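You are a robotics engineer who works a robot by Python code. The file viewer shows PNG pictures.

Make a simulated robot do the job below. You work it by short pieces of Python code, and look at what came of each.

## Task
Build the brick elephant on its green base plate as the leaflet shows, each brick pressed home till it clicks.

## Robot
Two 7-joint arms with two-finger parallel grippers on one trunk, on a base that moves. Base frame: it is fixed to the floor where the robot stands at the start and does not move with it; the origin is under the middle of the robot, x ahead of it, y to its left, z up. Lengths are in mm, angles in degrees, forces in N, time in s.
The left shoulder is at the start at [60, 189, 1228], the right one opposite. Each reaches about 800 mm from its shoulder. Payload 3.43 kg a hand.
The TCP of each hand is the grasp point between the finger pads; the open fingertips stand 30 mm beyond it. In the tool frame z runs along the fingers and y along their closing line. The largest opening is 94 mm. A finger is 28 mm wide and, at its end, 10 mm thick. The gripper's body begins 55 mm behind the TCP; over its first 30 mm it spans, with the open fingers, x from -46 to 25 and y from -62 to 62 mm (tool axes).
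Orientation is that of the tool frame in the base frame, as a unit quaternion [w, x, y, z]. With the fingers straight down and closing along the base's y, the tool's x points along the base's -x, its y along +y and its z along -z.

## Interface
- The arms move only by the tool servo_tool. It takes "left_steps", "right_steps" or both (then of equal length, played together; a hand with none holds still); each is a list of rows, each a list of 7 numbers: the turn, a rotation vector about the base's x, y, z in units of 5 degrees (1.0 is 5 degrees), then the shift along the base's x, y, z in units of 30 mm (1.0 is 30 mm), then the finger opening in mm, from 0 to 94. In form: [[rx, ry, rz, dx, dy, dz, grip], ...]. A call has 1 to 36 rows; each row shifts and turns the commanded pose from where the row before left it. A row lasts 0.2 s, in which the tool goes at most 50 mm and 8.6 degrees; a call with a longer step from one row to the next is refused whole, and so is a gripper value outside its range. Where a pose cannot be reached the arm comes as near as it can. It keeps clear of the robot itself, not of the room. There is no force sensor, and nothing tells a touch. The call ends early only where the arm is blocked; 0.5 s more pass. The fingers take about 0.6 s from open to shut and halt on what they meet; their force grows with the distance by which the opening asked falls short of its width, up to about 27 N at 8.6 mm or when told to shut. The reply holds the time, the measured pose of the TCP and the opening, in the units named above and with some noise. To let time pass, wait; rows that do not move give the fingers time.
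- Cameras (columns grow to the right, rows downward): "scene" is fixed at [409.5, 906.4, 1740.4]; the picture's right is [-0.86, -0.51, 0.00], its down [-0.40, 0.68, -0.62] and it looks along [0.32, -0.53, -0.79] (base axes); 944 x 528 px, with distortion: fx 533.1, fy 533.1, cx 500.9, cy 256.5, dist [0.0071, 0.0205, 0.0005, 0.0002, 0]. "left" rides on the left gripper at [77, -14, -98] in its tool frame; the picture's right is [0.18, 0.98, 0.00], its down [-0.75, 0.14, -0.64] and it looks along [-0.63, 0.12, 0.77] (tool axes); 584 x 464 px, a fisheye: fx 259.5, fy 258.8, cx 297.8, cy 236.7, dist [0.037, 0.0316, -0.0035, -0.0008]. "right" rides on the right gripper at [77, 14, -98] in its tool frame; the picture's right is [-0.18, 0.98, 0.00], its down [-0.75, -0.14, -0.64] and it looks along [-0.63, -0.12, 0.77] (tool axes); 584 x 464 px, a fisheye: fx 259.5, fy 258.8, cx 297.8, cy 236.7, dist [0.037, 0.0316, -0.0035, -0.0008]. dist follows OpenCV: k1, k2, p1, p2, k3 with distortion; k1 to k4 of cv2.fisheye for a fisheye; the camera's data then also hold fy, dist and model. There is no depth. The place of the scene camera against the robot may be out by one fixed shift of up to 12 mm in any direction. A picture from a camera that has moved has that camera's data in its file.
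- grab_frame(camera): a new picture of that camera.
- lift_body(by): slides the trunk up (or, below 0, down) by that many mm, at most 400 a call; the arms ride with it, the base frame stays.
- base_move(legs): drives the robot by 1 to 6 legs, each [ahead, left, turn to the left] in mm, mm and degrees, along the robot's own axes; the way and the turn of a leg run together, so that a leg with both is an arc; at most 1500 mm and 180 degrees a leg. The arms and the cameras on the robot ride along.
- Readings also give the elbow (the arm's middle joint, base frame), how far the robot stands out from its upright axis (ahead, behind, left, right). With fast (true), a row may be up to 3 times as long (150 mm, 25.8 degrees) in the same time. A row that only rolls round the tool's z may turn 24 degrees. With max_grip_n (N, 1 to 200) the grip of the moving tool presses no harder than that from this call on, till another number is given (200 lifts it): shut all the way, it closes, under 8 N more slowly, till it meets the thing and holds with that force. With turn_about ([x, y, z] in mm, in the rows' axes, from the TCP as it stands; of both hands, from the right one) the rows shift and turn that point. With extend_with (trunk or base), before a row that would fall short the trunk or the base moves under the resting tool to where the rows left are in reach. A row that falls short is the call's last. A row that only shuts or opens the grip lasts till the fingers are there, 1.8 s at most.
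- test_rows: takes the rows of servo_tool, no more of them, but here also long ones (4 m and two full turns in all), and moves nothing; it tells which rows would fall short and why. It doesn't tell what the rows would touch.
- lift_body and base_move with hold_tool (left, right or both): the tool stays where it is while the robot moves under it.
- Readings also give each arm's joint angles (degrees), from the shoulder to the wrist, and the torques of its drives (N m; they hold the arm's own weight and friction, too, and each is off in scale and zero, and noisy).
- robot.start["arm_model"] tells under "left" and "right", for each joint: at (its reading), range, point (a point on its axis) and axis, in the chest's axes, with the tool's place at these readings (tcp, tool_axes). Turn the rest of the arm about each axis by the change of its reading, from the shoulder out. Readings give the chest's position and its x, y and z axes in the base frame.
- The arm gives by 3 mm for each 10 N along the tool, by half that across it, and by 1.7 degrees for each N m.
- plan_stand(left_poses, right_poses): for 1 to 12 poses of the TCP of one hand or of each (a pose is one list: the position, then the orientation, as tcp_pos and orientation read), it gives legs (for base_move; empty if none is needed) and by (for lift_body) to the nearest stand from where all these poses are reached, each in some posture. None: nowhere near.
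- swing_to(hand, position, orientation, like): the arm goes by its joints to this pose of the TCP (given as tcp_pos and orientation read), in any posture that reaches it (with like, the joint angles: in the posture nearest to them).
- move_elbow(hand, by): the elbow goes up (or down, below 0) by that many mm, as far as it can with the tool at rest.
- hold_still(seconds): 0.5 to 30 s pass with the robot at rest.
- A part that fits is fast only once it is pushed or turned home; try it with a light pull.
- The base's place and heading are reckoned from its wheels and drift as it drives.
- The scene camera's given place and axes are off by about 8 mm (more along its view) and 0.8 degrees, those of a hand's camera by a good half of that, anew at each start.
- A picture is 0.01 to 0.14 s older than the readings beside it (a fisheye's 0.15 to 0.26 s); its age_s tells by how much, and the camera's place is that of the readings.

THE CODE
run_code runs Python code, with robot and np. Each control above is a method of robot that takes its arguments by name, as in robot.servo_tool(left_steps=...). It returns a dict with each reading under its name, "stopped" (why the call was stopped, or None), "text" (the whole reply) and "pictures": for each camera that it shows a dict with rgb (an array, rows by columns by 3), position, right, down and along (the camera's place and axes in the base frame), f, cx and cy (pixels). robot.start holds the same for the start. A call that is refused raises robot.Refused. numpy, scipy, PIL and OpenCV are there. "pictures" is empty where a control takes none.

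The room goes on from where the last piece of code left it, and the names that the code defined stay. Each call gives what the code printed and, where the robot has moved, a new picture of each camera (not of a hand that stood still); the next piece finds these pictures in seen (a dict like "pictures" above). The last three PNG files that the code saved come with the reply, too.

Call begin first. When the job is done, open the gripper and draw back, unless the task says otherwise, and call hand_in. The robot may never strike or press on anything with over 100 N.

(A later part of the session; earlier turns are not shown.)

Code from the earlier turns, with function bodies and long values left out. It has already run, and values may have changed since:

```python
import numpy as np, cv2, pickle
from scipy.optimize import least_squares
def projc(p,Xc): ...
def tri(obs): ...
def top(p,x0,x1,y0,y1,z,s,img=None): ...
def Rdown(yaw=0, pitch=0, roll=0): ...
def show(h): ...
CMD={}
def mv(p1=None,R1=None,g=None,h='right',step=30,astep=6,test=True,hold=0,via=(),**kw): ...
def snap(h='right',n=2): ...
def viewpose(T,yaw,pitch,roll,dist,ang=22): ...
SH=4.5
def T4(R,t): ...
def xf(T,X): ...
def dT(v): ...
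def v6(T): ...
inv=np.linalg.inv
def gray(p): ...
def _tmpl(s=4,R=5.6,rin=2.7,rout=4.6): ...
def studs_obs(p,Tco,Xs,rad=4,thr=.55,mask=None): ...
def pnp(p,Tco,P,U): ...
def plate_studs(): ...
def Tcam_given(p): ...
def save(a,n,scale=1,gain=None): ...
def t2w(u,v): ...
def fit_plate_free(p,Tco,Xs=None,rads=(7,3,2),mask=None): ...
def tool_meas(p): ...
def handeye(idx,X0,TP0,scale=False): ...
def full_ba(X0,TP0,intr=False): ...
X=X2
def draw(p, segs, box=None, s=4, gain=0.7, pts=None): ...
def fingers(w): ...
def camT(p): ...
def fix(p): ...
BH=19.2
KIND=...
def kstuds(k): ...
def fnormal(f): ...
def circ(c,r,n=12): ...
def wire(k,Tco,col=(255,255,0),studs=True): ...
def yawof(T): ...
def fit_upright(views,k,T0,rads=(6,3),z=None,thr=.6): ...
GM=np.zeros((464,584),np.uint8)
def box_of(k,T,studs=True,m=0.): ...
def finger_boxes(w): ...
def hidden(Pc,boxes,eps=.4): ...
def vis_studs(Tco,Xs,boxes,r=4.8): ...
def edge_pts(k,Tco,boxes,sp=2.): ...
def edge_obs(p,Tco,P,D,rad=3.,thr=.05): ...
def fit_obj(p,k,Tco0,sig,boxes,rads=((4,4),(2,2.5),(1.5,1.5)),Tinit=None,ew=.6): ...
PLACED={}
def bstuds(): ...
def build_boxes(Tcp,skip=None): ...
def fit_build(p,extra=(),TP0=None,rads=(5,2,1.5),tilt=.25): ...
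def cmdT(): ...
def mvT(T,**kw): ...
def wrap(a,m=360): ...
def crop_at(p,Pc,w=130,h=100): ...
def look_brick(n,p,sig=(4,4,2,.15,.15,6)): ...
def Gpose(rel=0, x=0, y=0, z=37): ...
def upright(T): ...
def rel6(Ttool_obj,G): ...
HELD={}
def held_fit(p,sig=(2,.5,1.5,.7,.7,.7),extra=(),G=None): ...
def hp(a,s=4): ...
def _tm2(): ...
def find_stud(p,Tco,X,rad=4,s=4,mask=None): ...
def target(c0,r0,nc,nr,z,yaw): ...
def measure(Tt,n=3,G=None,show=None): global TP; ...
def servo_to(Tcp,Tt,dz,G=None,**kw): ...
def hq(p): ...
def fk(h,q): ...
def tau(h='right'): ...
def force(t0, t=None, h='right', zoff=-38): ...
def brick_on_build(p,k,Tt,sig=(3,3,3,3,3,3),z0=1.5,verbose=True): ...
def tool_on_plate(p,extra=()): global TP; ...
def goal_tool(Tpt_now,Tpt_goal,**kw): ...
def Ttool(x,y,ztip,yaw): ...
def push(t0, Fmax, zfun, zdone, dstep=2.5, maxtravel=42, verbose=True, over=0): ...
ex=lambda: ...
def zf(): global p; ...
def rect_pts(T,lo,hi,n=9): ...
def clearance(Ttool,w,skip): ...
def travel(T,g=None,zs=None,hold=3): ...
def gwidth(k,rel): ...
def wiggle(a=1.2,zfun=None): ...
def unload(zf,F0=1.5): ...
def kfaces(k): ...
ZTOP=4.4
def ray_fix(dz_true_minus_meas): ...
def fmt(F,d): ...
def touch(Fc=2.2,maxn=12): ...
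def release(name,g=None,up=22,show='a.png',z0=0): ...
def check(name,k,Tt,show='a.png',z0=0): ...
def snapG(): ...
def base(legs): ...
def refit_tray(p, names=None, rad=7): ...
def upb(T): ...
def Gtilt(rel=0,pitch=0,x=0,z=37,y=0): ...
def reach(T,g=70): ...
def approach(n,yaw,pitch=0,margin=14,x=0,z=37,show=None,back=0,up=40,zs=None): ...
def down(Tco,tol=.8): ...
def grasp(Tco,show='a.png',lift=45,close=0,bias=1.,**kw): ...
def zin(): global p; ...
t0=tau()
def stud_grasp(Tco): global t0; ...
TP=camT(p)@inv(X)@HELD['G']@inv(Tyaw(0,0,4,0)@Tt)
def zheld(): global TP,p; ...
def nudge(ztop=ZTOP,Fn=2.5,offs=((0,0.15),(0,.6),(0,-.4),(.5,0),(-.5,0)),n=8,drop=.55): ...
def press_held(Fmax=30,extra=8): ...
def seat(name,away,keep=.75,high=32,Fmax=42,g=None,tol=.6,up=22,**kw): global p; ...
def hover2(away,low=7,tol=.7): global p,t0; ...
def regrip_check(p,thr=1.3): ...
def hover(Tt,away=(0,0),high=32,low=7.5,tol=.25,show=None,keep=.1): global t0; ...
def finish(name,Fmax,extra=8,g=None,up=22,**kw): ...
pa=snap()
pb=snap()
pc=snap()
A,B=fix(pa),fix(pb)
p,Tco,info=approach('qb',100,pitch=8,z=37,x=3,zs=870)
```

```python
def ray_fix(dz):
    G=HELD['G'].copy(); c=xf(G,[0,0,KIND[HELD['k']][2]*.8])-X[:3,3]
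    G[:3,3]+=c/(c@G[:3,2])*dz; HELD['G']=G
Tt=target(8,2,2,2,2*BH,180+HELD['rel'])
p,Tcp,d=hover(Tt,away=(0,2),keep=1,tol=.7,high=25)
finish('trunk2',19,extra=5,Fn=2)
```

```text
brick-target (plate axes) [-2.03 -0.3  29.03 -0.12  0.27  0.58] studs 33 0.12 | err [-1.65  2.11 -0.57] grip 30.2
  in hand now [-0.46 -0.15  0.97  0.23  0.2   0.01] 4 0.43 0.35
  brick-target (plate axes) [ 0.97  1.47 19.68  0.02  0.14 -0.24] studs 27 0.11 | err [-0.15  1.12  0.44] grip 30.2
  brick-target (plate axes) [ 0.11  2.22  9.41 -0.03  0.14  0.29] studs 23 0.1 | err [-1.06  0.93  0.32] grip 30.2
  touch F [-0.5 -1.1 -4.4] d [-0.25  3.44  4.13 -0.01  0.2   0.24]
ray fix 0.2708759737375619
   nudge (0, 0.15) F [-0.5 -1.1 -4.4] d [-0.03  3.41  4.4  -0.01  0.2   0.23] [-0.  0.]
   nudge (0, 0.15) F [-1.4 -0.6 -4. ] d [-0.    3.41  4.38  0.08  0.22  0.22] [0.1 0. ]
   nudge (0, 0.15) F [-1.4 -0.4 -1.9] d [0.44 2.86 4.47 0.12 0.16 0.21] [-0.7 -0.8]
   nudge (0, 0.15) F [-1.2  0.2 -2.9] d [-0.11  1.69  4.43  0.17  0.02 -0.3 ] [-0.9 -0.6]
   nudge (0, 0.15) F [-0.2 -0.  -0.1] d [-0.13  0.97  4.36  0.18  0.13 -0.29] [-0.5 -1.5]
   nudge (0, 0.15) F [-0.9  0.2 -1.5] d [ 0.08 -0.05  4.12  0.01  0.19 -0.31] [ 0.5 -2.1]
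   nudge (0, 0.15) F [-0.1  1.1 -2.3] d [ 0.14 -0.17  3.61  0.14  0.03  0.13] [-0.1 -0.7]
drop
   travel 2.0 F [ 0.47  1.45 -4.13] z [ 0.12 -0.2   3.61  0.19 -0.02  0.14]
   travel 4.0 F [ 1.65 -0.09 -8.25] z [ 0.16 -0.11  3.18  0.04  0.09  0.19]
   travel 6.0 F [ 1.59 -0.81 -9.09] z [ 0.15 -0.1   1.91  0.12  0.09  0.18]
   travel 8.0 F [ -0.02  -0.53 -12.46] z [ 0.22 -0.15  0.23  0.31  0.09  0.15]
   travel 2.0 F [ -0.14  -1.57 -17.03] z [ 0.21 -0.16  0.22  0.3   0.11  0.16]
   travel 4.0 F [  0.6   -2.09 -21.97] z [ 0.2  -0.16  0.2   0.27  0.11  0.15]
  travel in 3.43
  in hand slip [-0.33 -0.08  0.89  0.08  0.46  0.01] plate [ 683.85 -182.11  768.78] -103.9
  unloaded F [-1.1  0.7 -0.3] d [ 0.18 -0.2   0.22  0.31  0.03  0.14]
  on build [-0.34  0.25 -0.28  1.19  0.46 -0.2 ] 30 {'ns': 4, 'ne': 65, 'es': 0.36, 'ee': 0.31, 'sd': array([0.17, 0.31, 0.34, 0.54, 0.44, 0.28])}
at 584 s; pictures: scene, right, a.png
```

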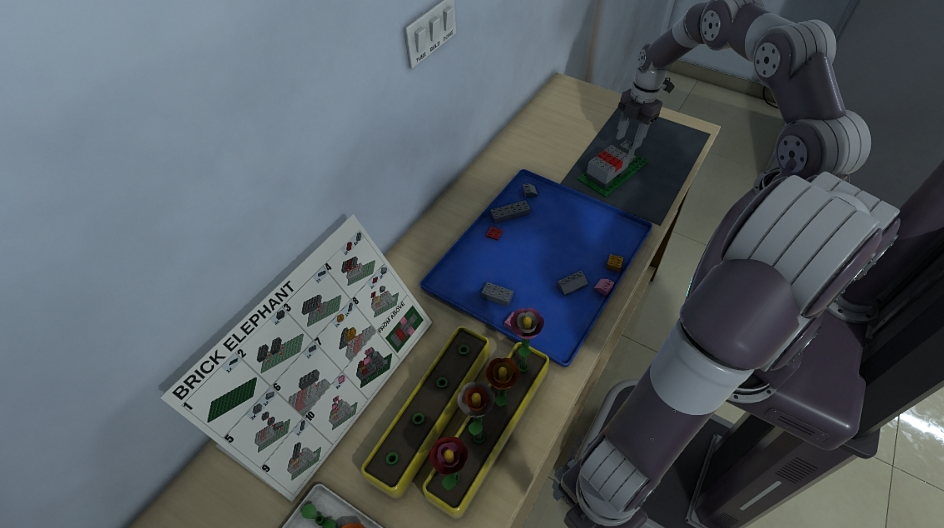

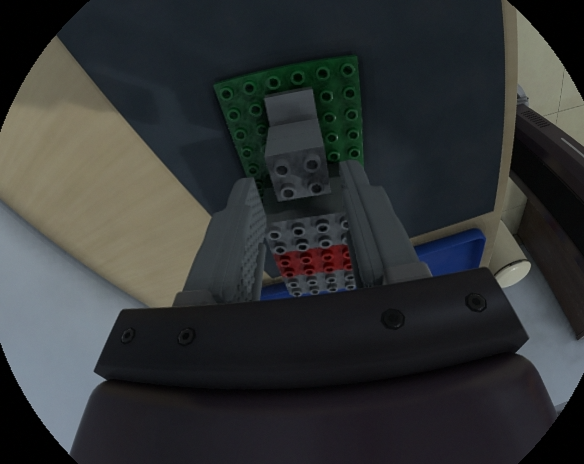

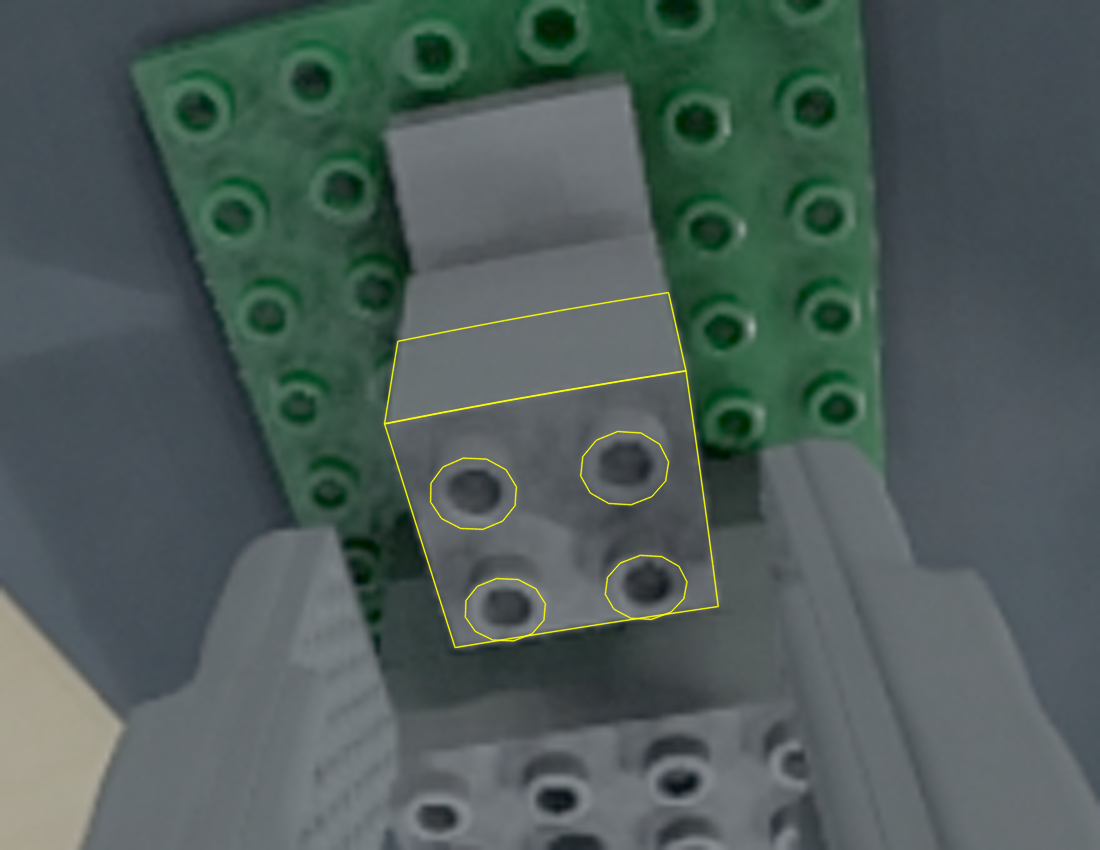

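```python
ZS=940
p,Tco,info=approach('g3',8.6,z=36.5,x=-2); grasp(Tco,show='b.png'); snapG(); ray_fix(.6)
mv(CMD['right'][0]+[-20,-80,40])
Tt=target(6,2,4,2,3*BH,180+HELD['rel'])
p,Tcp,d=hover(Tt,away=(0,2),keep=1,tol=.7,high=25,show='c.png')
finish('head',27,extra=7)
```

```text
g3 rel 0 tool [736.62 339.57 802.02] 8.513763513251837 clear ([(33.3, 'p1'), (107.4, 's24')], array([717.89, 304.86]), array([755.35, 374.28]))
  hover [-0.01 -1.34 41.21  0.51 -0.07  0.45] {'ns': 8, 'ne': 107, 'es': 0.13, 'ee': 0.26, 'sd': array([0.13, 0.06, 0.25, 0.15, 0.18, 0.1 ])}
  down [-0.58  1.28  1.33  0.42 -0.32 -0.06] 8 107 0.34
  down [-0.11 -0.27  0.1   0.33 -0.27 -0.08] 8 107 0.31
  held 30.4 [-0.66 -0.11 -0.32  0.18  0.09 -0.08] {'ns': 8, 'ne': 63, 'es': 0.46, 'ee': 0.22, 'sd': array([0.12, 0.1 , 0.16, 0.25, 0.22, 0.1 ])}
  brick-target (plate axes) [-0.29 -0.72 29.44 -0.24 -0.06  0.57] studs 22 0.09 | err [-2.15  0.81  1.81] grip 30.4
  in hand now [-0.31 -0.04  0.41  0.31 -0.04 -0.11] 8 0.31 0.24
  brick-target (plate axes) [-0.4   1.96 19.66 -0.3   0.02  0.  ] studs 20 0.13 | err [-0.54  1.47  1.45] grip 30.4
  brick-target (plate axes) [-0.28  2.01  8.66  0.45 -0.01  0.01] studs 23 0.11 | err [-1.85  2.15  1.41] grip 30.4
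  touch F [-1.1  0.8 -3.6] d [-0.2   3.15  4.4   0.4   0.1   0.  ]
ray fix 0.0037053613048332323
   nudge (0, 0.15) F [-1.1  0.8 -3.6] d [-0.19  3.16  4.4   0.39  0.11  0.01] [ 0. -0.]
   nudge (0, 0.15) F [-0.  -0.8 -4.1] d [ 0.02  2.4   4.34  0.54  0.25 -0.09] [0.1 0.1]
   nudge (0, 0.15) F [-1.3  0.9 -3.2] d [ 0.04  2.36  4.29  0.46  0.28 -0.09] [-0.  -0.6]
   nudge (0, 0.15) F [-0.5  0.1 -2.2] d [ 0.09  2.36  4.36  0.51  0.25 -0.07] [-0.6 -0.4]
   nudge (0, 0.15) F [-0.9 -0.3 -1.9] d [-0.07  1.54  4.34  0.42  0.21 -0.01] [-1.1  0.2]
   nudge (0, 0.15) F [-0.4  0.  -0.4] d [ 0.34  0.61  4.33  0.36  0.27 -0.02] [-0.6  0.7]
   nudge (0, 0.15) F [-1.2  0.5 -1.7] d [ 0.04 -0.19  3.61  0.34  0.18 -0.01] [ 0.7 -0.4]
drop
   travel 2.0 F [ 1.16  0.09 -6.33] z [ 0.06 -0.08  3.16  0.23  0.17  0.01]
   travel 4.0 F [  1.87   0.09 -10.09] z [ 0.01 -0.11  3.01  0.3   0.13 -0.02]
   travel 6.0 F [  0.28   0.51 -13.35] z [-0.03 -0.15  2.88  0.51 -0.   -0.01]
   travel 8.0 F [  0.18  -0.54 -14.04] z [ 0.02 -0.14  1.97  0.6  -0.04  0.  ]
   travel 10.0 F [  1.01  -0.11 -18.55] z [-0.03 -0.18  0.24  0.67  0.01 -0.03]
   travel 2.0 F [  1.28   1.7  -22.91] z [-0.02 -0.19  0.2   0.67  0.07 -0.03]
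   travel 4.0 F [ -0.28   0.57 -23.99] z [ 0.03 -0.2   0.17  0.74  0.12 -0.03]
   travel 6.0 F [ -0.47   0.35 -26.8 ] z [ 0.04 -0.14 -0.09  0.86  0.17 -0.03]
  travel in 3.7
  in hand slip [-0.31  0.01  0.22 -0.02 -0.2   0.04] plate [ 684.24 -180.62  768.73] -103.9
  unloaded F [-1.2 -0.4  0.7] d [ 0.07 -0.04 -0.24  0.67  0.12  0.03]
  on build [-0.04  0.04  0.09  0.95  0.17 -0.06] 29 {'ns': 8, 'ne': 94, 'es': 0.2, 'ee': 0.33, 'sd': array([0.2 , 0.14, 0.23, 0.37, 0.33, 0.1 ])}
at 621 s; pictures: scene, right, b.png, c.png, a.png
```

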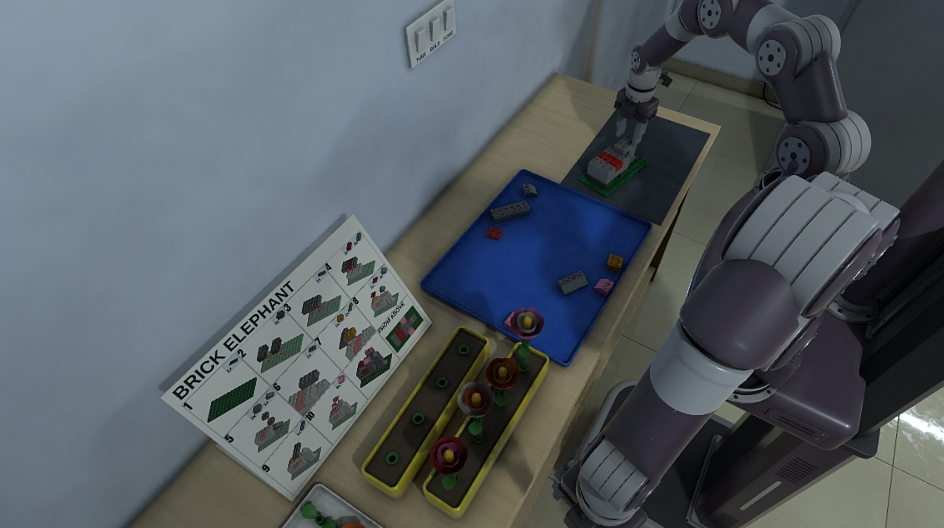

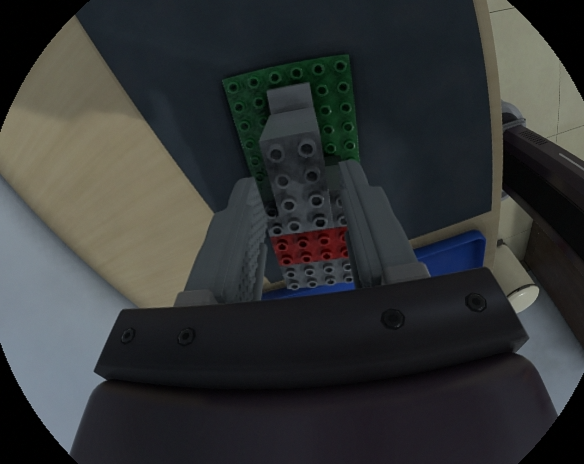

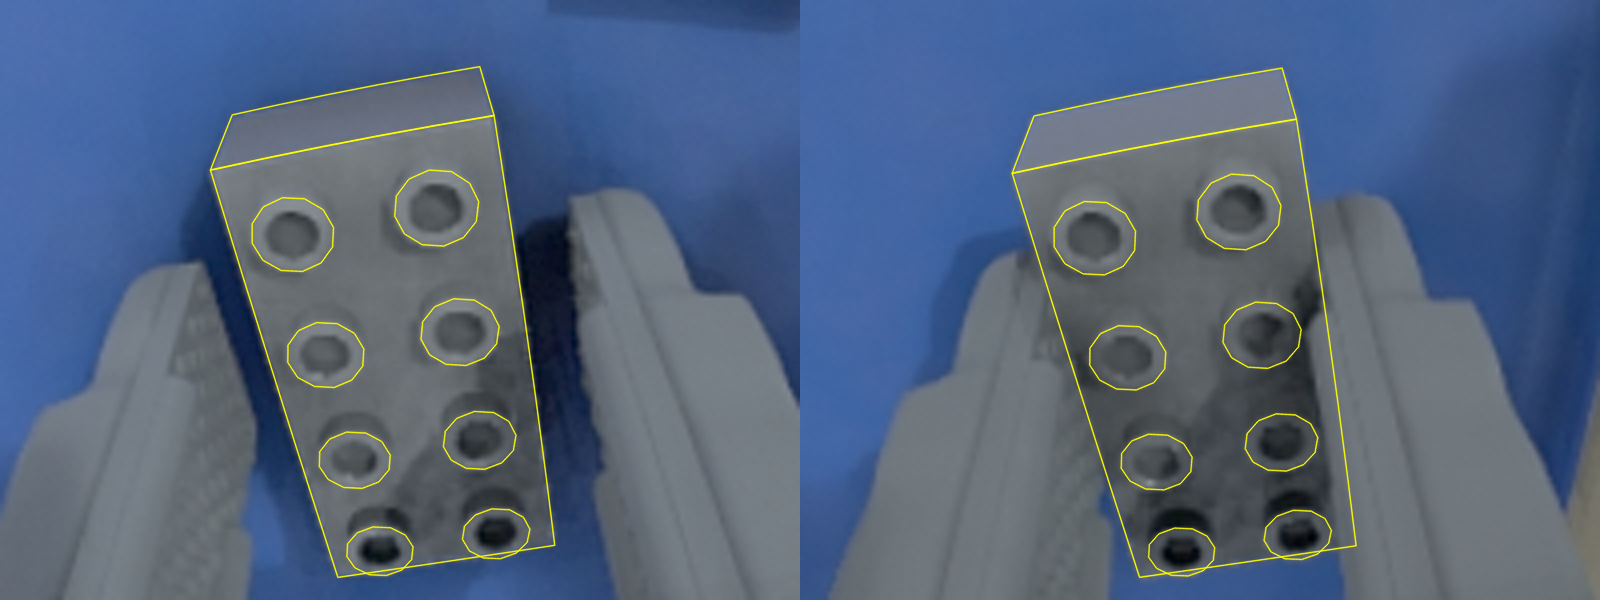

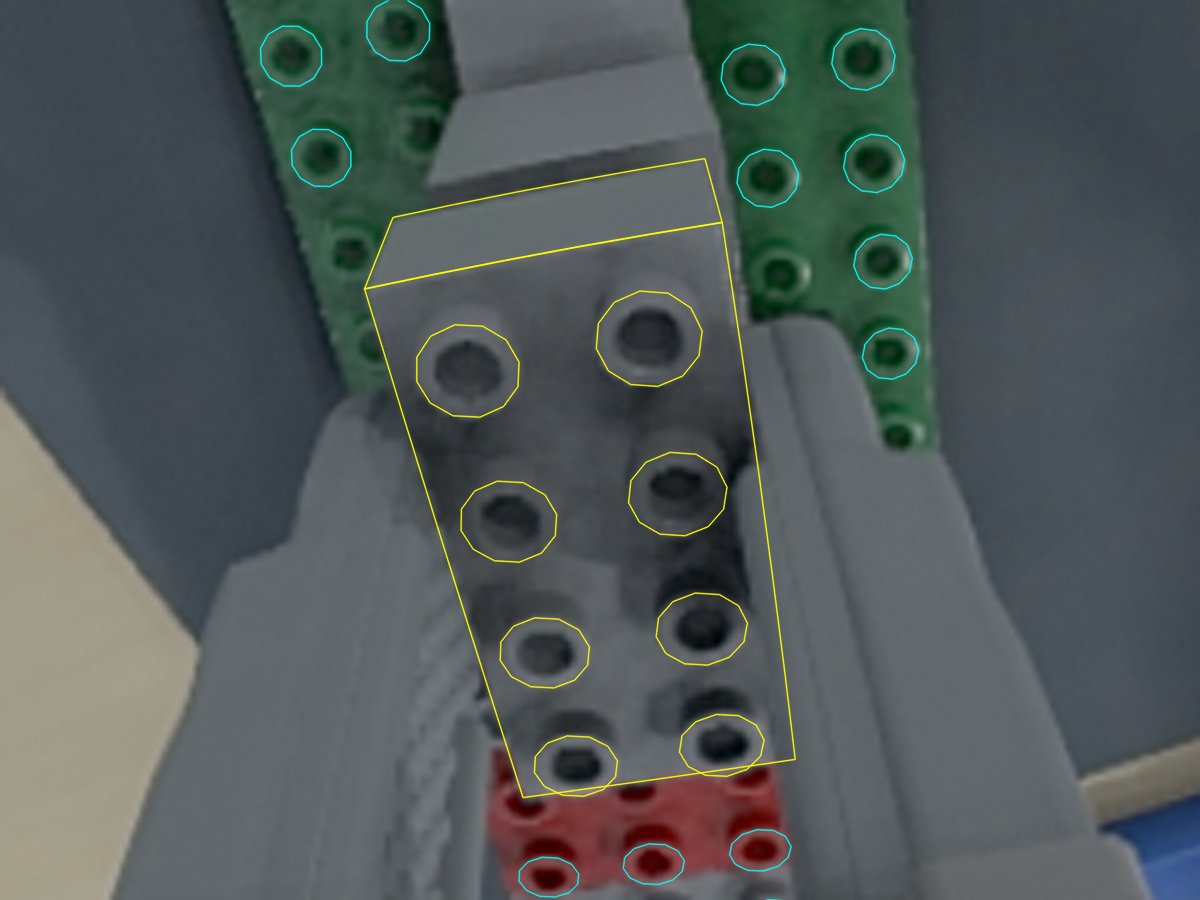

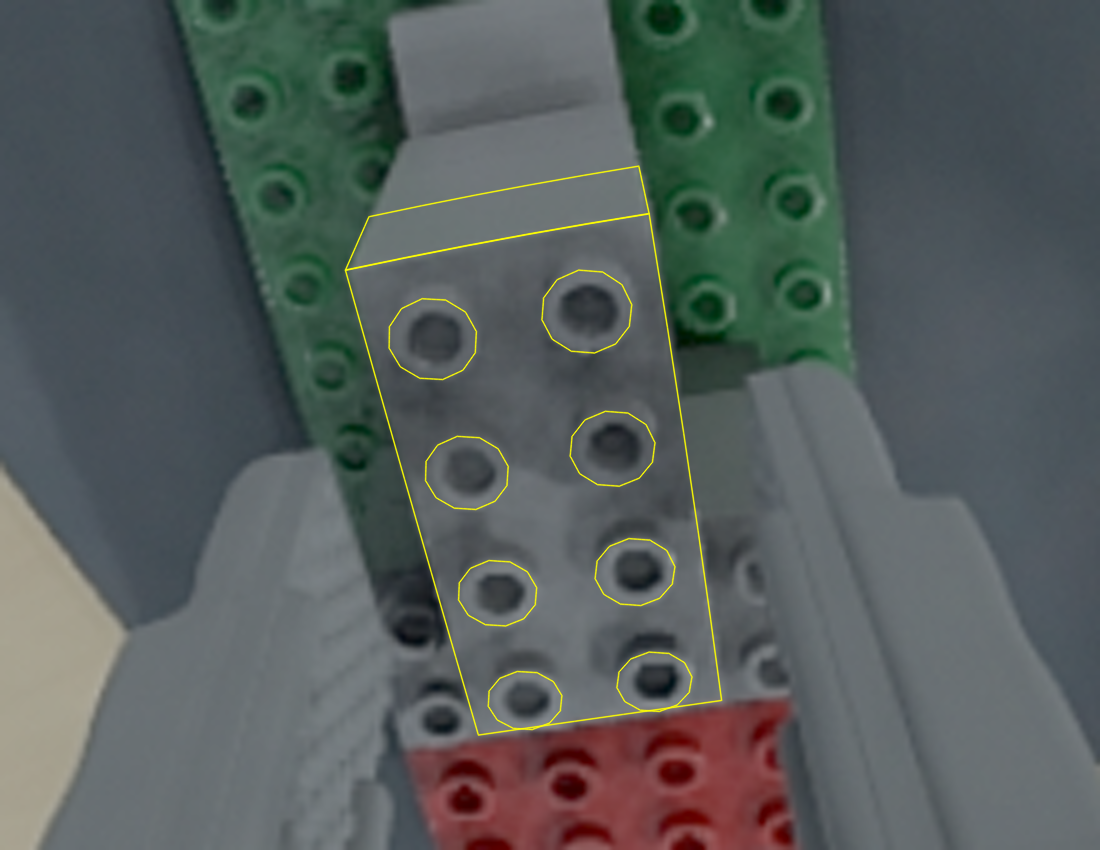

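```python
p,Tco,info=approach('s24',149,z=34.5,x=-2,margin=12); grasp(Tco,show='b.png',bias=.5)
Tt=target(1,1,2,4,3*BH,180+HELD['rel']); print(yawof(Tt))
p,Tcp,d=hover(Tt,away=(0,2),keep=1,tol=.7,high=28,show='c.png')
```

```text
s24 rel 0 tool [610.08 224.75 798.24] 149.50417915568278 clear ([(13.3, 'p2'), (48.7, 'or')], array([573.65, 176.28]), array([646.5 , 273.21]))
  hover [ 3.    0.1  40.74  0.26  0.08  0.36] {'ns': 4, 'ne': 162, 'es': 0.14, 'ee': 0.19, 'sd': array([0.11, 0.07, 0.24, 0.14, 0.12, 0.13])}
  down [-1.    0.08  0.11  0.12  0.58  0.12] 4 143 0.32
  down [ 0.08 -0.05  0.15  0.17  0.31 -0.37] 4 143 0.31
  held 62.8 [-0.11 -0.09  0.4   0.16  0.66 -0.37] {'ns': 4, 'ne': 99, 'es': 0.43, 'ee': 0.17, 'sd': array([0.15, 0.14, 0.24, 0.29, 0.17, 0.19])}
180.0
  brick-target (plate axes) [-2.86  0.34 33.1  -0.43  0.1   0.49] studs 23 0.26 | err [-1.83  2.02  0.94] grip 62.7
  in hand now [-0.35  0.06  0.77  0.4   0.44 -0.4 ] 4 0.51 0.15
  brick-target (plate axes) [-0.32  2.59 23.14 -0.66  0.02  0.02] studs 18 0.29 | err [-0.58  1.93  1.32] grip 62.7
  brick-target (plate axes) [ 0.4   1.8   7.63 -0.03  0.01  0.03] studs 17 0.31 | err [0.17 1.61 0.07] grip 62.7
at 641 s; pictures: scene, right, b.png, c.png
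```

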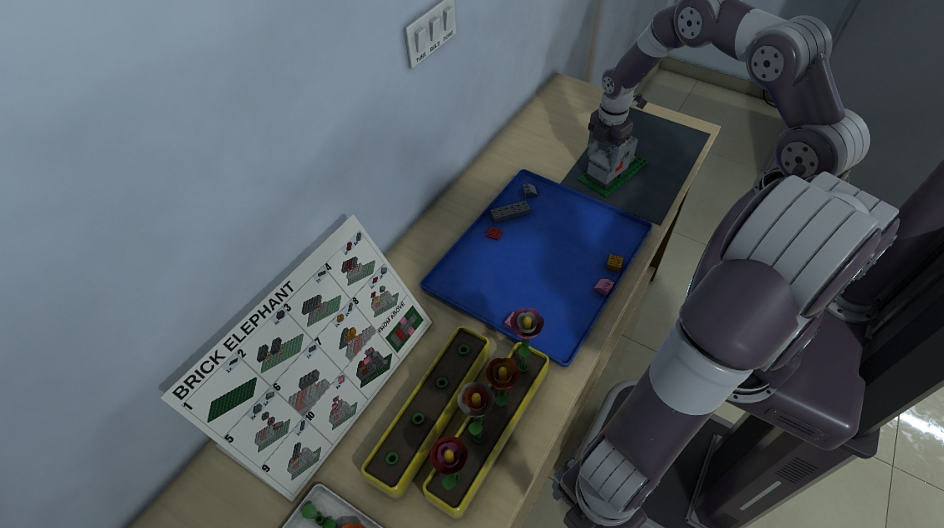

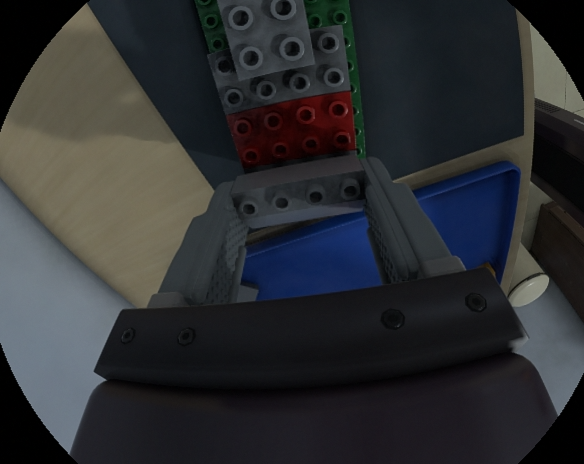

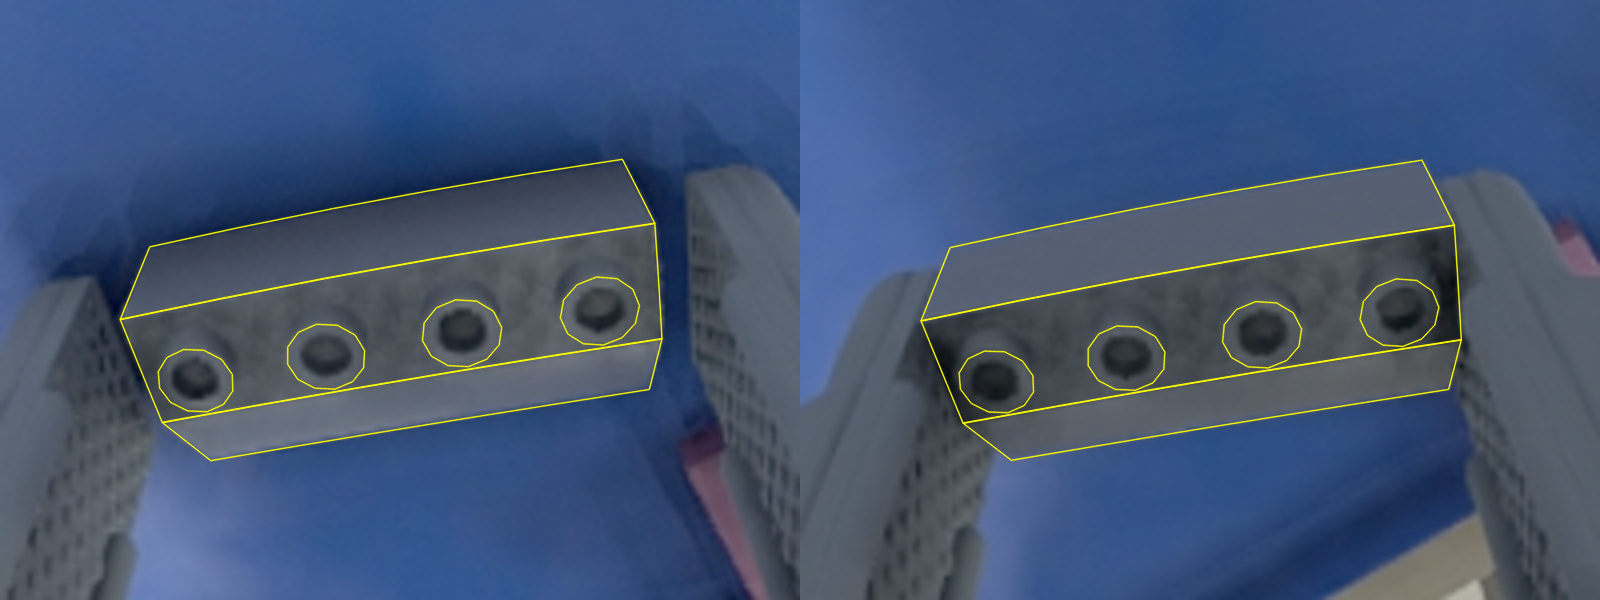

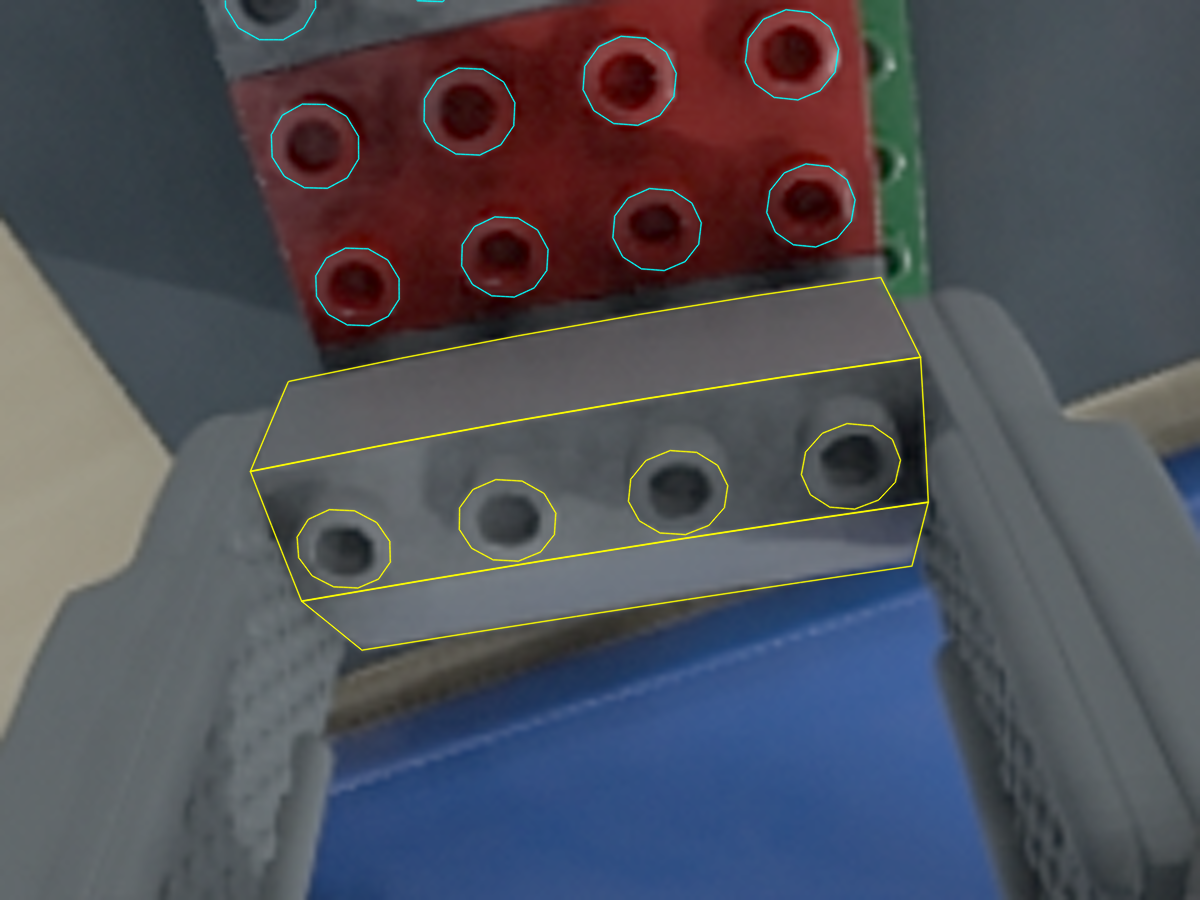

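```python
finish('rump',32,extra=7)
```

```text
touch F [-0.   0.4 -6.6] d [0.45 2.19 4.29 0.05 0.12 0.03]
ray fix 0.10788531586480055
   nudge (0, 0.15) F [-0.   0.4 -6.6] d [0.52 2.17 4.38 0.05 0.11 0.03] [-0.  0.]
   nudge (0, 0.15) F [-1.3 -0.6 -6.7] d [ 0.58  2.07  4.36  0.05  0.15 -0.  ] [-0.1 -0. ]
   nudge (0, 0.15) F [-0.8  0.3 -4. ] d [0.47 0.82 4.33 0.02 0.1  0.  ] [0.6 0.9]
   nudge (0, 0.15) F [-0.1  0.6 -2. ] d [ 0.44  0.63  4.33  0.02  0.09 -0.01] [-0.8  1.5]
   nudge (0, 0.15) F [-0.8  1.1 -2.3] d [-0.38  0.02  3.21  0.04 -0.02 -0.2 ] [-0.1  0.5]
drop
   travel 2.0 F [-0.98  1.09 -4.67] z [-0.37  0.02  3.17  0.03 -0.05 -0.24]
   travel 4.0 F [-0.34 -0.29 -8.5 ] z [-0.35  0.02  3.02 -0.05 -0.03 -0.23]
   travel 6.0 F [ -0.27   1.14 -12.72] z [-0.38  0.03  2.75  0.07 -0.04 -0.24]
   travel 8.0 F [  0.78   1.3  -16.96] z [-0.42 -0.03  2.21  0.47 -0.01 -0.12]
   travel 10.0 F [  1.02   1.16 -18.2 ] z [-0.47  0.02  1.09  0.4   0.13 -0.21]
   travel 12.0 F [  1.57   1.09 -21.75] z [-0.48  0.04  0.34  0.34  0.22 -0.19]
   travel 2.0 F [ -0.03   1.36 -25.94] z [-0.43 -0.01  0.32  0.54  0.14 -0.11]
   travel 4.0 F [  0.61   1.61 -29.89] z [-0.48  0.02  0.31  0.37  0.34 -0.18]
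  travel in 2.88
  in hand slip [ 0.05  0.12  0.37  0.31  0.87 -0.49] plate [ 680.96 -179.56  770.32] -103.9
  unloaded F [ 0.  -0.3  1.5] d [-0.5   0.03  0.26  0.09  0.49 -0.2 ]
  on build [ 0.26  0.15  0.34  1.13 -0.56  0.06] 15 {'ns': 4, 'ne': 142, 'es': 0.19, 'ee': 0.25, 'sd': array([0.12, 0.09, 0.2 , 0.26, 0.19, 0.17])}
at 654 s; pictures: scene, right, a.png
```

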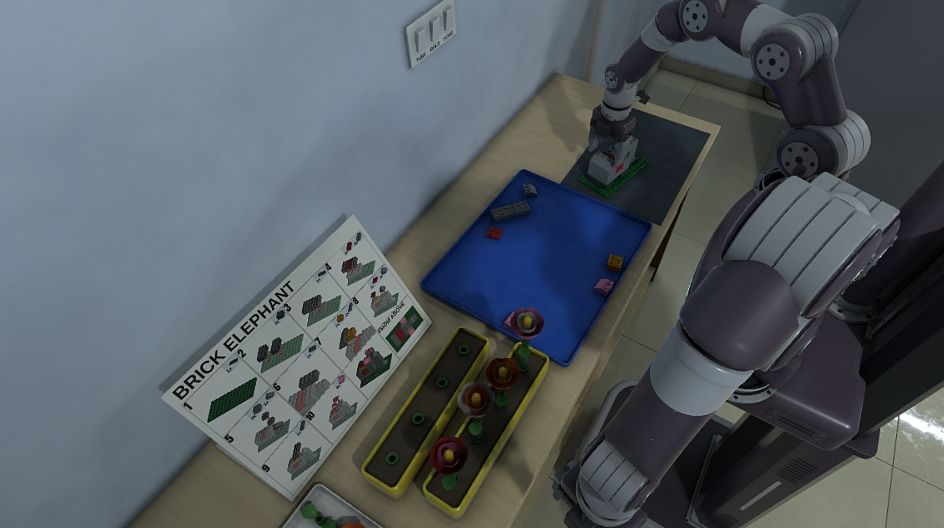

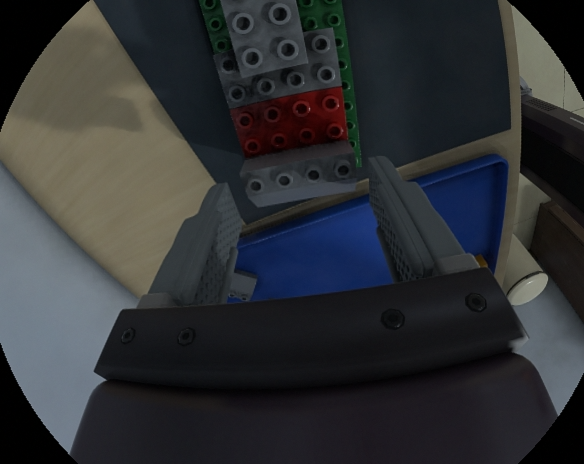

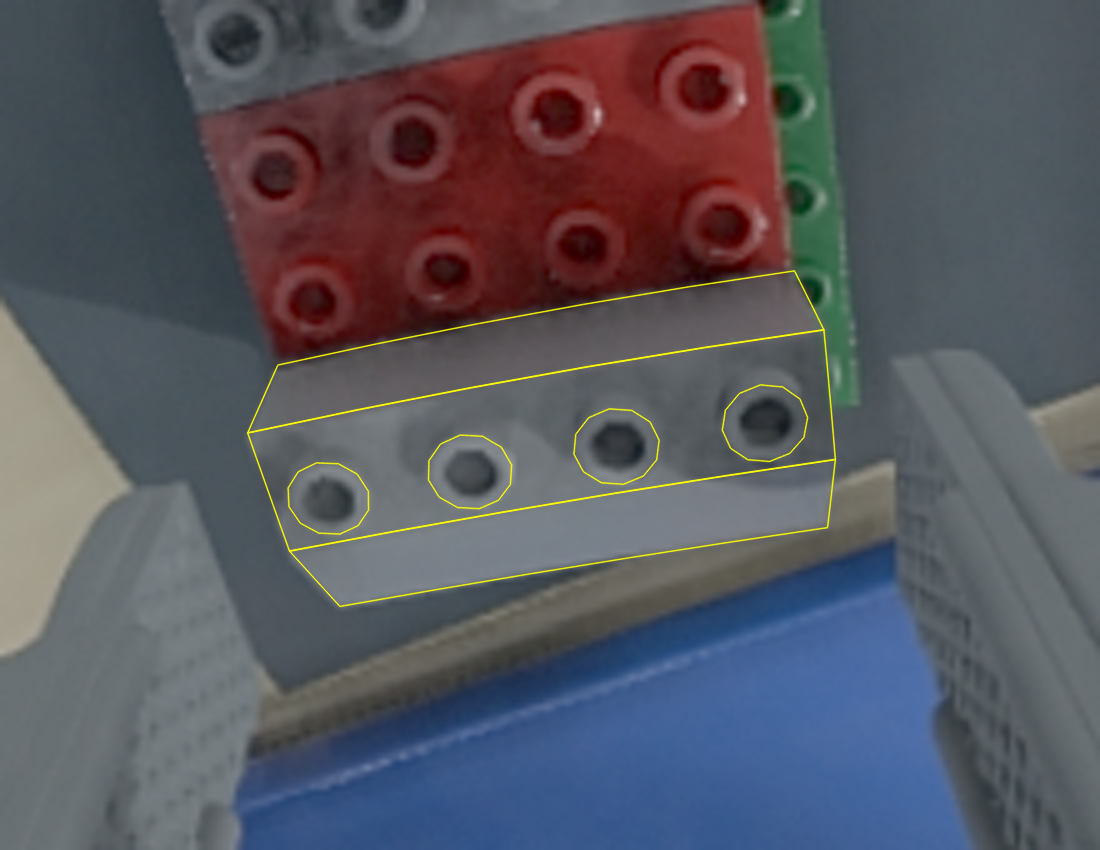

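```python
lib19=r'''
def fit_plate_only(p):
    Tc0=inv(camT(p))@TP; v=np.zeros(6); sig=np.array([9,9,9,.3,.3,3])
    for rad in (5,2,1.5):
        T=Tc0@dT(v); Xs=bstuds(); Xs=vis_studs(T,Xs[Xs[:,2]<6],build_boxes(T)+finger_boxes(p['grip']))
        P,U,Sc=studs_obs(p,T,Xs,rad,.6,GM)
        r=least_squares(lambda v:np.r_[(projc(p,xf(Tc0@dT(v),P))-U).ravel()/.2,v/sig],v,loss='soft_l1',f_scale=1.2); v=r.x
    return Tc0@dT(v),len(P)
def stud_heights(views):
    Ts=[]
    for p in views:
        T,n=fit_plate_only(p); Ts.append(T); print(n,end=' ')
    print(); allS=bstuds()
    for nm,(k,Tb) in PLACED.items():
        out=[]
        for s in xf(Tb,kstuds(k)):
            if np.min(np.linalg.norm(allS-s,axis=1))>.1: continue
            A=np.zeros((3,3));b=np.zeros(3);m=0
            for p,T in zip(views,Ts):
                if not len(vis_studs(T,s[None],build_boxes(T)+finger_boxes(p['grip']))): continue
                C=inv(T)[:3,3]
                if (C-s)[2]/np.linalg.norm(C-s)<.45: continue
                Y,sc=find_stud(p,T,s,3.5,mask=GM)
                if Y is None or sc<.6: continue
                d=(Y-C)/np.linalg.norm(Y-C); M=np.eye(3)-np.outer(d,d); A+=M; b+=M@C; m+=1
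            if m>=2 and np.linalg.inv(A)[2,2]<6: out.append(np.r_[s[:2],np.linalg.solve(A,b)-s])
        if out:
            out=np.array(out); print('%-9s'%nm,'mean',out[:,2:].mean(0),'dz',np.round(out[:,4],1))
    return Ts
def side_img(p,T,O,u,w,h,s=7):
    a,b=np.meshgrid((np.arange(int(w*s))+.5)/s,(np.arange(int(h*s))+.5)/s)
    Xp=np.array(O,float)+a[...,None]*np.array(u,float)+b[...,None]*np.array([0,0,-1.])
    uv=projc(p,xf(T,Xp)).astype(np.float32); im=np.clip(cv2.remap(p['rgb'],uv[...,0],uv[...,1],cv2.INTER_CUBIC),0,255); im=(255*(im/255)**.6).astype(np.uint8)
    for l in range(8):
        y=int((O[2]-l*BH)*s)
        for x in (0,im.shape[1]-25): cv2.line(im,(x,y),(x+25,y),(255,255,0),1)
    return im
def safe(T,w=94,m=12):
    # least distance of fingers, body and camera from the build
    pts=[[x,sg*y,z] for x in(-14,14) for sg in(1,-1) for y,z in((w/2,30),(w/2+10,30),(w/2,0),(w/2+19,0),(w/2,-30))]+[[x,y,z] for x in(-46,0,25) for y in(-62,-30,0,30,62) for z in(-50,-85)]+[[x,y,z] for x in(55,100) for y in(-12,38) for z in(-75,-120)]
    Pp=xf(inv(TP)@T,pts); dm=Pp[:,2].min()-5
    for k,Tb in PLACED.values():
        nx,ny,h,sl=KIND[k]; q=xf(inv(Tb),Pp); q=np.maximum(abs(q-[0,0,(h+5)/2])-[nx*8,ny*8,(h+5)/2],0); dm=min(dm,np.linalg.norm(q,axis=1).min())
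    return dm
'''
open('lib19.py','w').write(lib19); exec(lib19)
mv(CMD['right'][0]+[0,0,45]); mv(g=94,hold=2)
Bc=xf(TP,[-8,0,50]); yp=yawof(TP); IV=[]
for v in [(yp+180,0,0,200,22),(yp+135,0,0,200,30),(yp+90,0,0,200,8),(yp+90,18,0,215,25),(yp+90,50,0,205,18),(yp+45,0,0,200,32),(yp,0,0,200,28)]:
    q,Rr=viewpose(Bc,*v); T=T4(Rr,q); print(np.round(v),q,safe(T))
    if safe(T)<18: continue
    try: travel(T,zs=915)
    except RuntimeError as e: print(e); continue
    IV.append(snap(n=3))
Ts=stud_heights(IV)
i=int(np.argmin([-inv(T)[1,3]*-1 for T in Ts])); print(i,inv(Ts[i])[:3,3])
save(np.vstack([side_img(IV[i],Ts[i],[-100,-32,90],[1,0,0],200,100),side_img(IV[i],Ts[i],[-100,-16,90],[1,0,0],200,100)]),'a.png')
```

```text
[ 76.   0.   0. 200.  22.] [ 681.3  -169.61  908.03] 38.54423754841085
[ 31.   0.   0. 200.  30.] [ 661.12 -183.53  895.8 ] 12.726900757623683
[-14.   0.   0. 200.   8.] [ 728.54 -183.41  920.65] 38.71233319407778
[-14.  18.   0. 215.  25.] [ 639.19 -160.29  908.43] 28.10471443240434
[-14.  50.   0. 205.  18.] [ 617.28 -155.6   893.38] 22.577373440263976
[-59.   0.   0. 200.  32.] [ 665.81 -146.82  892.21] 10.13456942785014
[-104.    0.    0.  200.   28.] [ 684.85 -155.23  899.19] 24.649581252156615
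right hand would fall short: row 6, 12, 13 (row 6: joint 3, 5 at its end (1 is at the shoulder); short by 6.0 mm and 8.0 degrees; another posture of the arm reaches the last pose; with extend_with the robot looks for a place from which the rows are in reach)
18 18 19 20 
red       mean [ 0.25  0.46 -0.07] dz [ 0.   0.3 -0.3  0.1 -0.2  0.  -0.3 -0.2]
back2     mean [ 0.17  0.26 -0.08] dz [-0.2 -0.3 -0.  -0.1  0.3]
head      mean [ 0.43  0.31 -0.16] dz [-0.2 -0.2 -0.2 -0.3 -0.  -0.1]
rump      mean [0.07 0.21 0.38] dz [ 0.9  0.5  0.1 -0. ]
3 [ -19.99 -183.71  131.05]
at 668 s; pictures: scene, right, a.png
```

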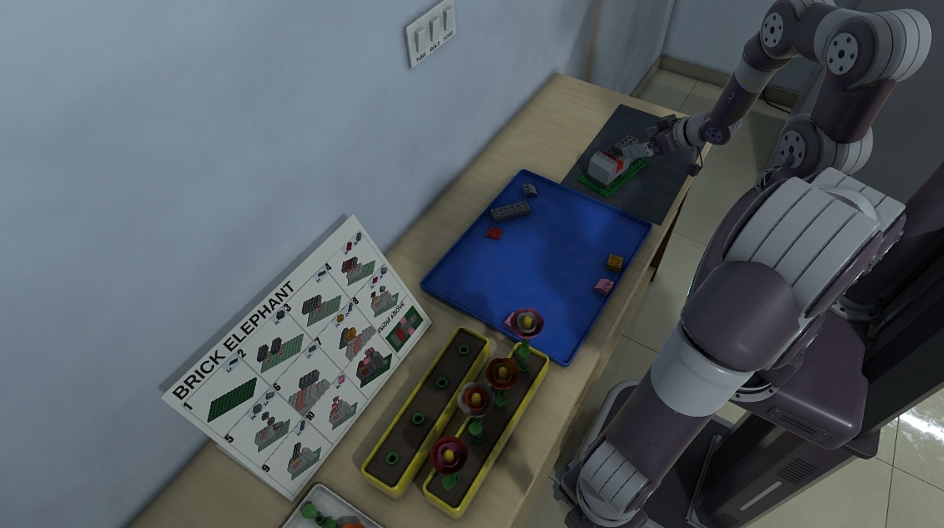

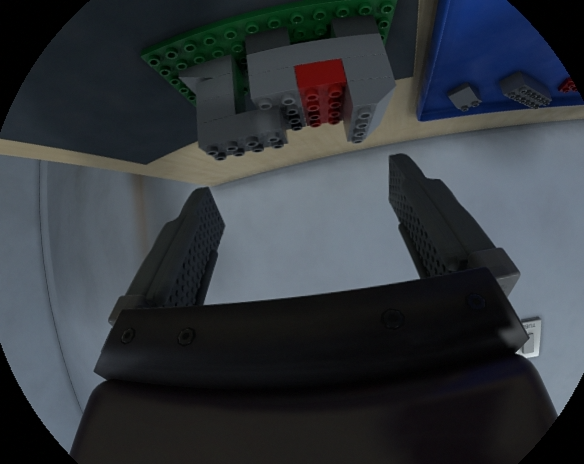

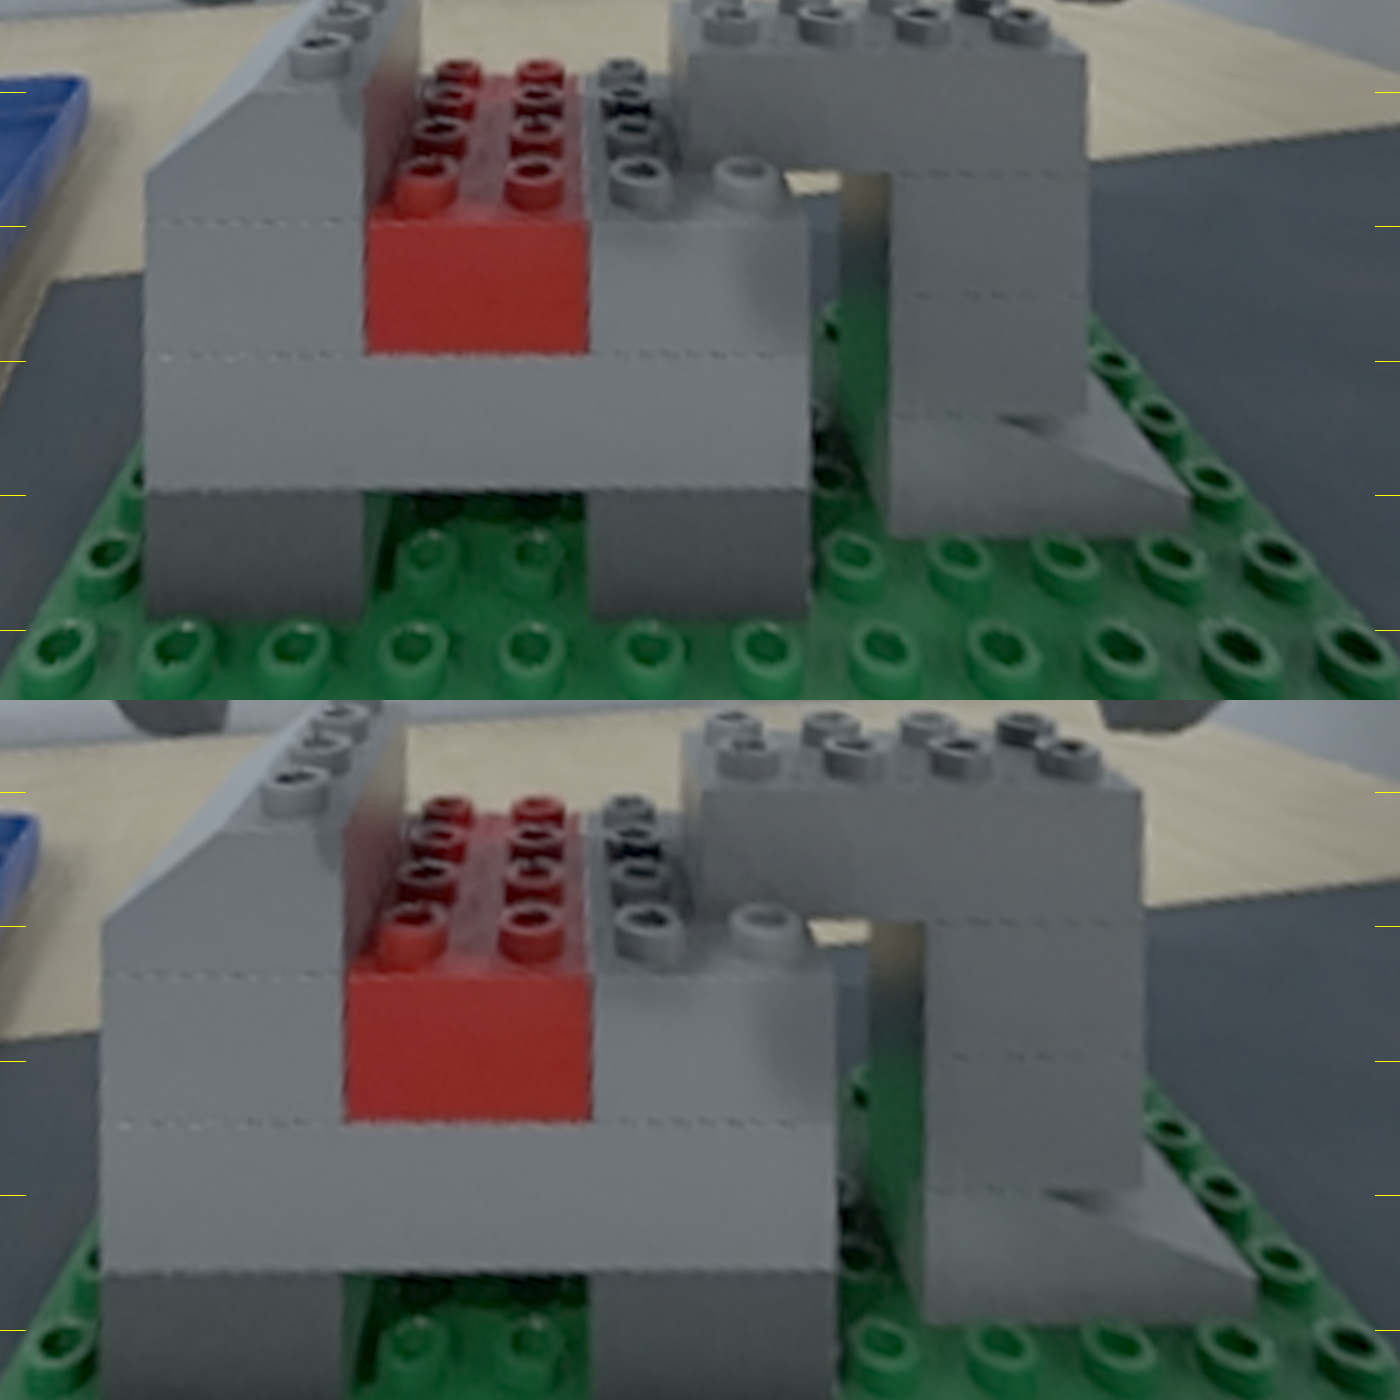

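```python
lib20=r'''
def top_press(x,y,ztop,yaw,Fmax,g=4,up=25,zs=None):
    global t0
    goal=Ttool(x,y,ztop+14,yaw); travel(TP@goal,g=g,zs=zs)
    def zf():
        global p
        p=snap(n=1); Tpt,info=tool_on_plate(p); return Tpt[:3,3]-[x,y,ztop+29.05]
    for h in (7,4.5):
        p=snap(); Tpt,info=tool_on_plate(p); goal_tool(Tpt,Ttool(x,y,ztop+h-1,yaw),hold=2)
    t0=tau(); print('  start',zf())
    c0,_,log=push(t0,Fmax,zf,-9,dstep=2.5,verbose=False); print('  F,z',[(round(-F),round(float(z[2]),2)) for F,z in log],'xy',log[-1][1][:2])
    unload(zf,2.5); mv(CMD['right'][0]+[0,0,up],step=12)
'''
open('lib20.py','w').write(lib20); exec(lib20)
mv([620,-160,940],Rdown(yp+90,25)); mv([660,-150,940],Rdown(yp+90,0)); show('right')
top_press(-56,16,4*BH+SH,180,32,g=5,zs=915)
top_press(-56,-16,4*BH+SH,180,28,g=5,zs=890)
```

```text
right t 672.0 [ 658.  -148.8  940.1] ypr [-13.33   0.     0.  ] grip 93.6 q [30.9, 45.0, 16.6, 91.0, 0.2, 27.3, -17.3]
  start [0.51 0.52 4.8 ]
  F,z [(0, 3.22), (3, 1.07), (8, 0.9), (12, 0.5), (14, 0.25), (22, 0.11), (25, 0.1), (33, 0.06)] xy [0.54 0.62]
  start [0.17 0.3  4.35]
  F,z [(1, 4.03), (1, 1.44), (5, 0.05), (9, 0.04), (13, -0.0), (19, -0.03), (27, -0.05), (30, -0.05)] xy [-0.47 -0.17]
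at 693 s; pictures: scene, right
```

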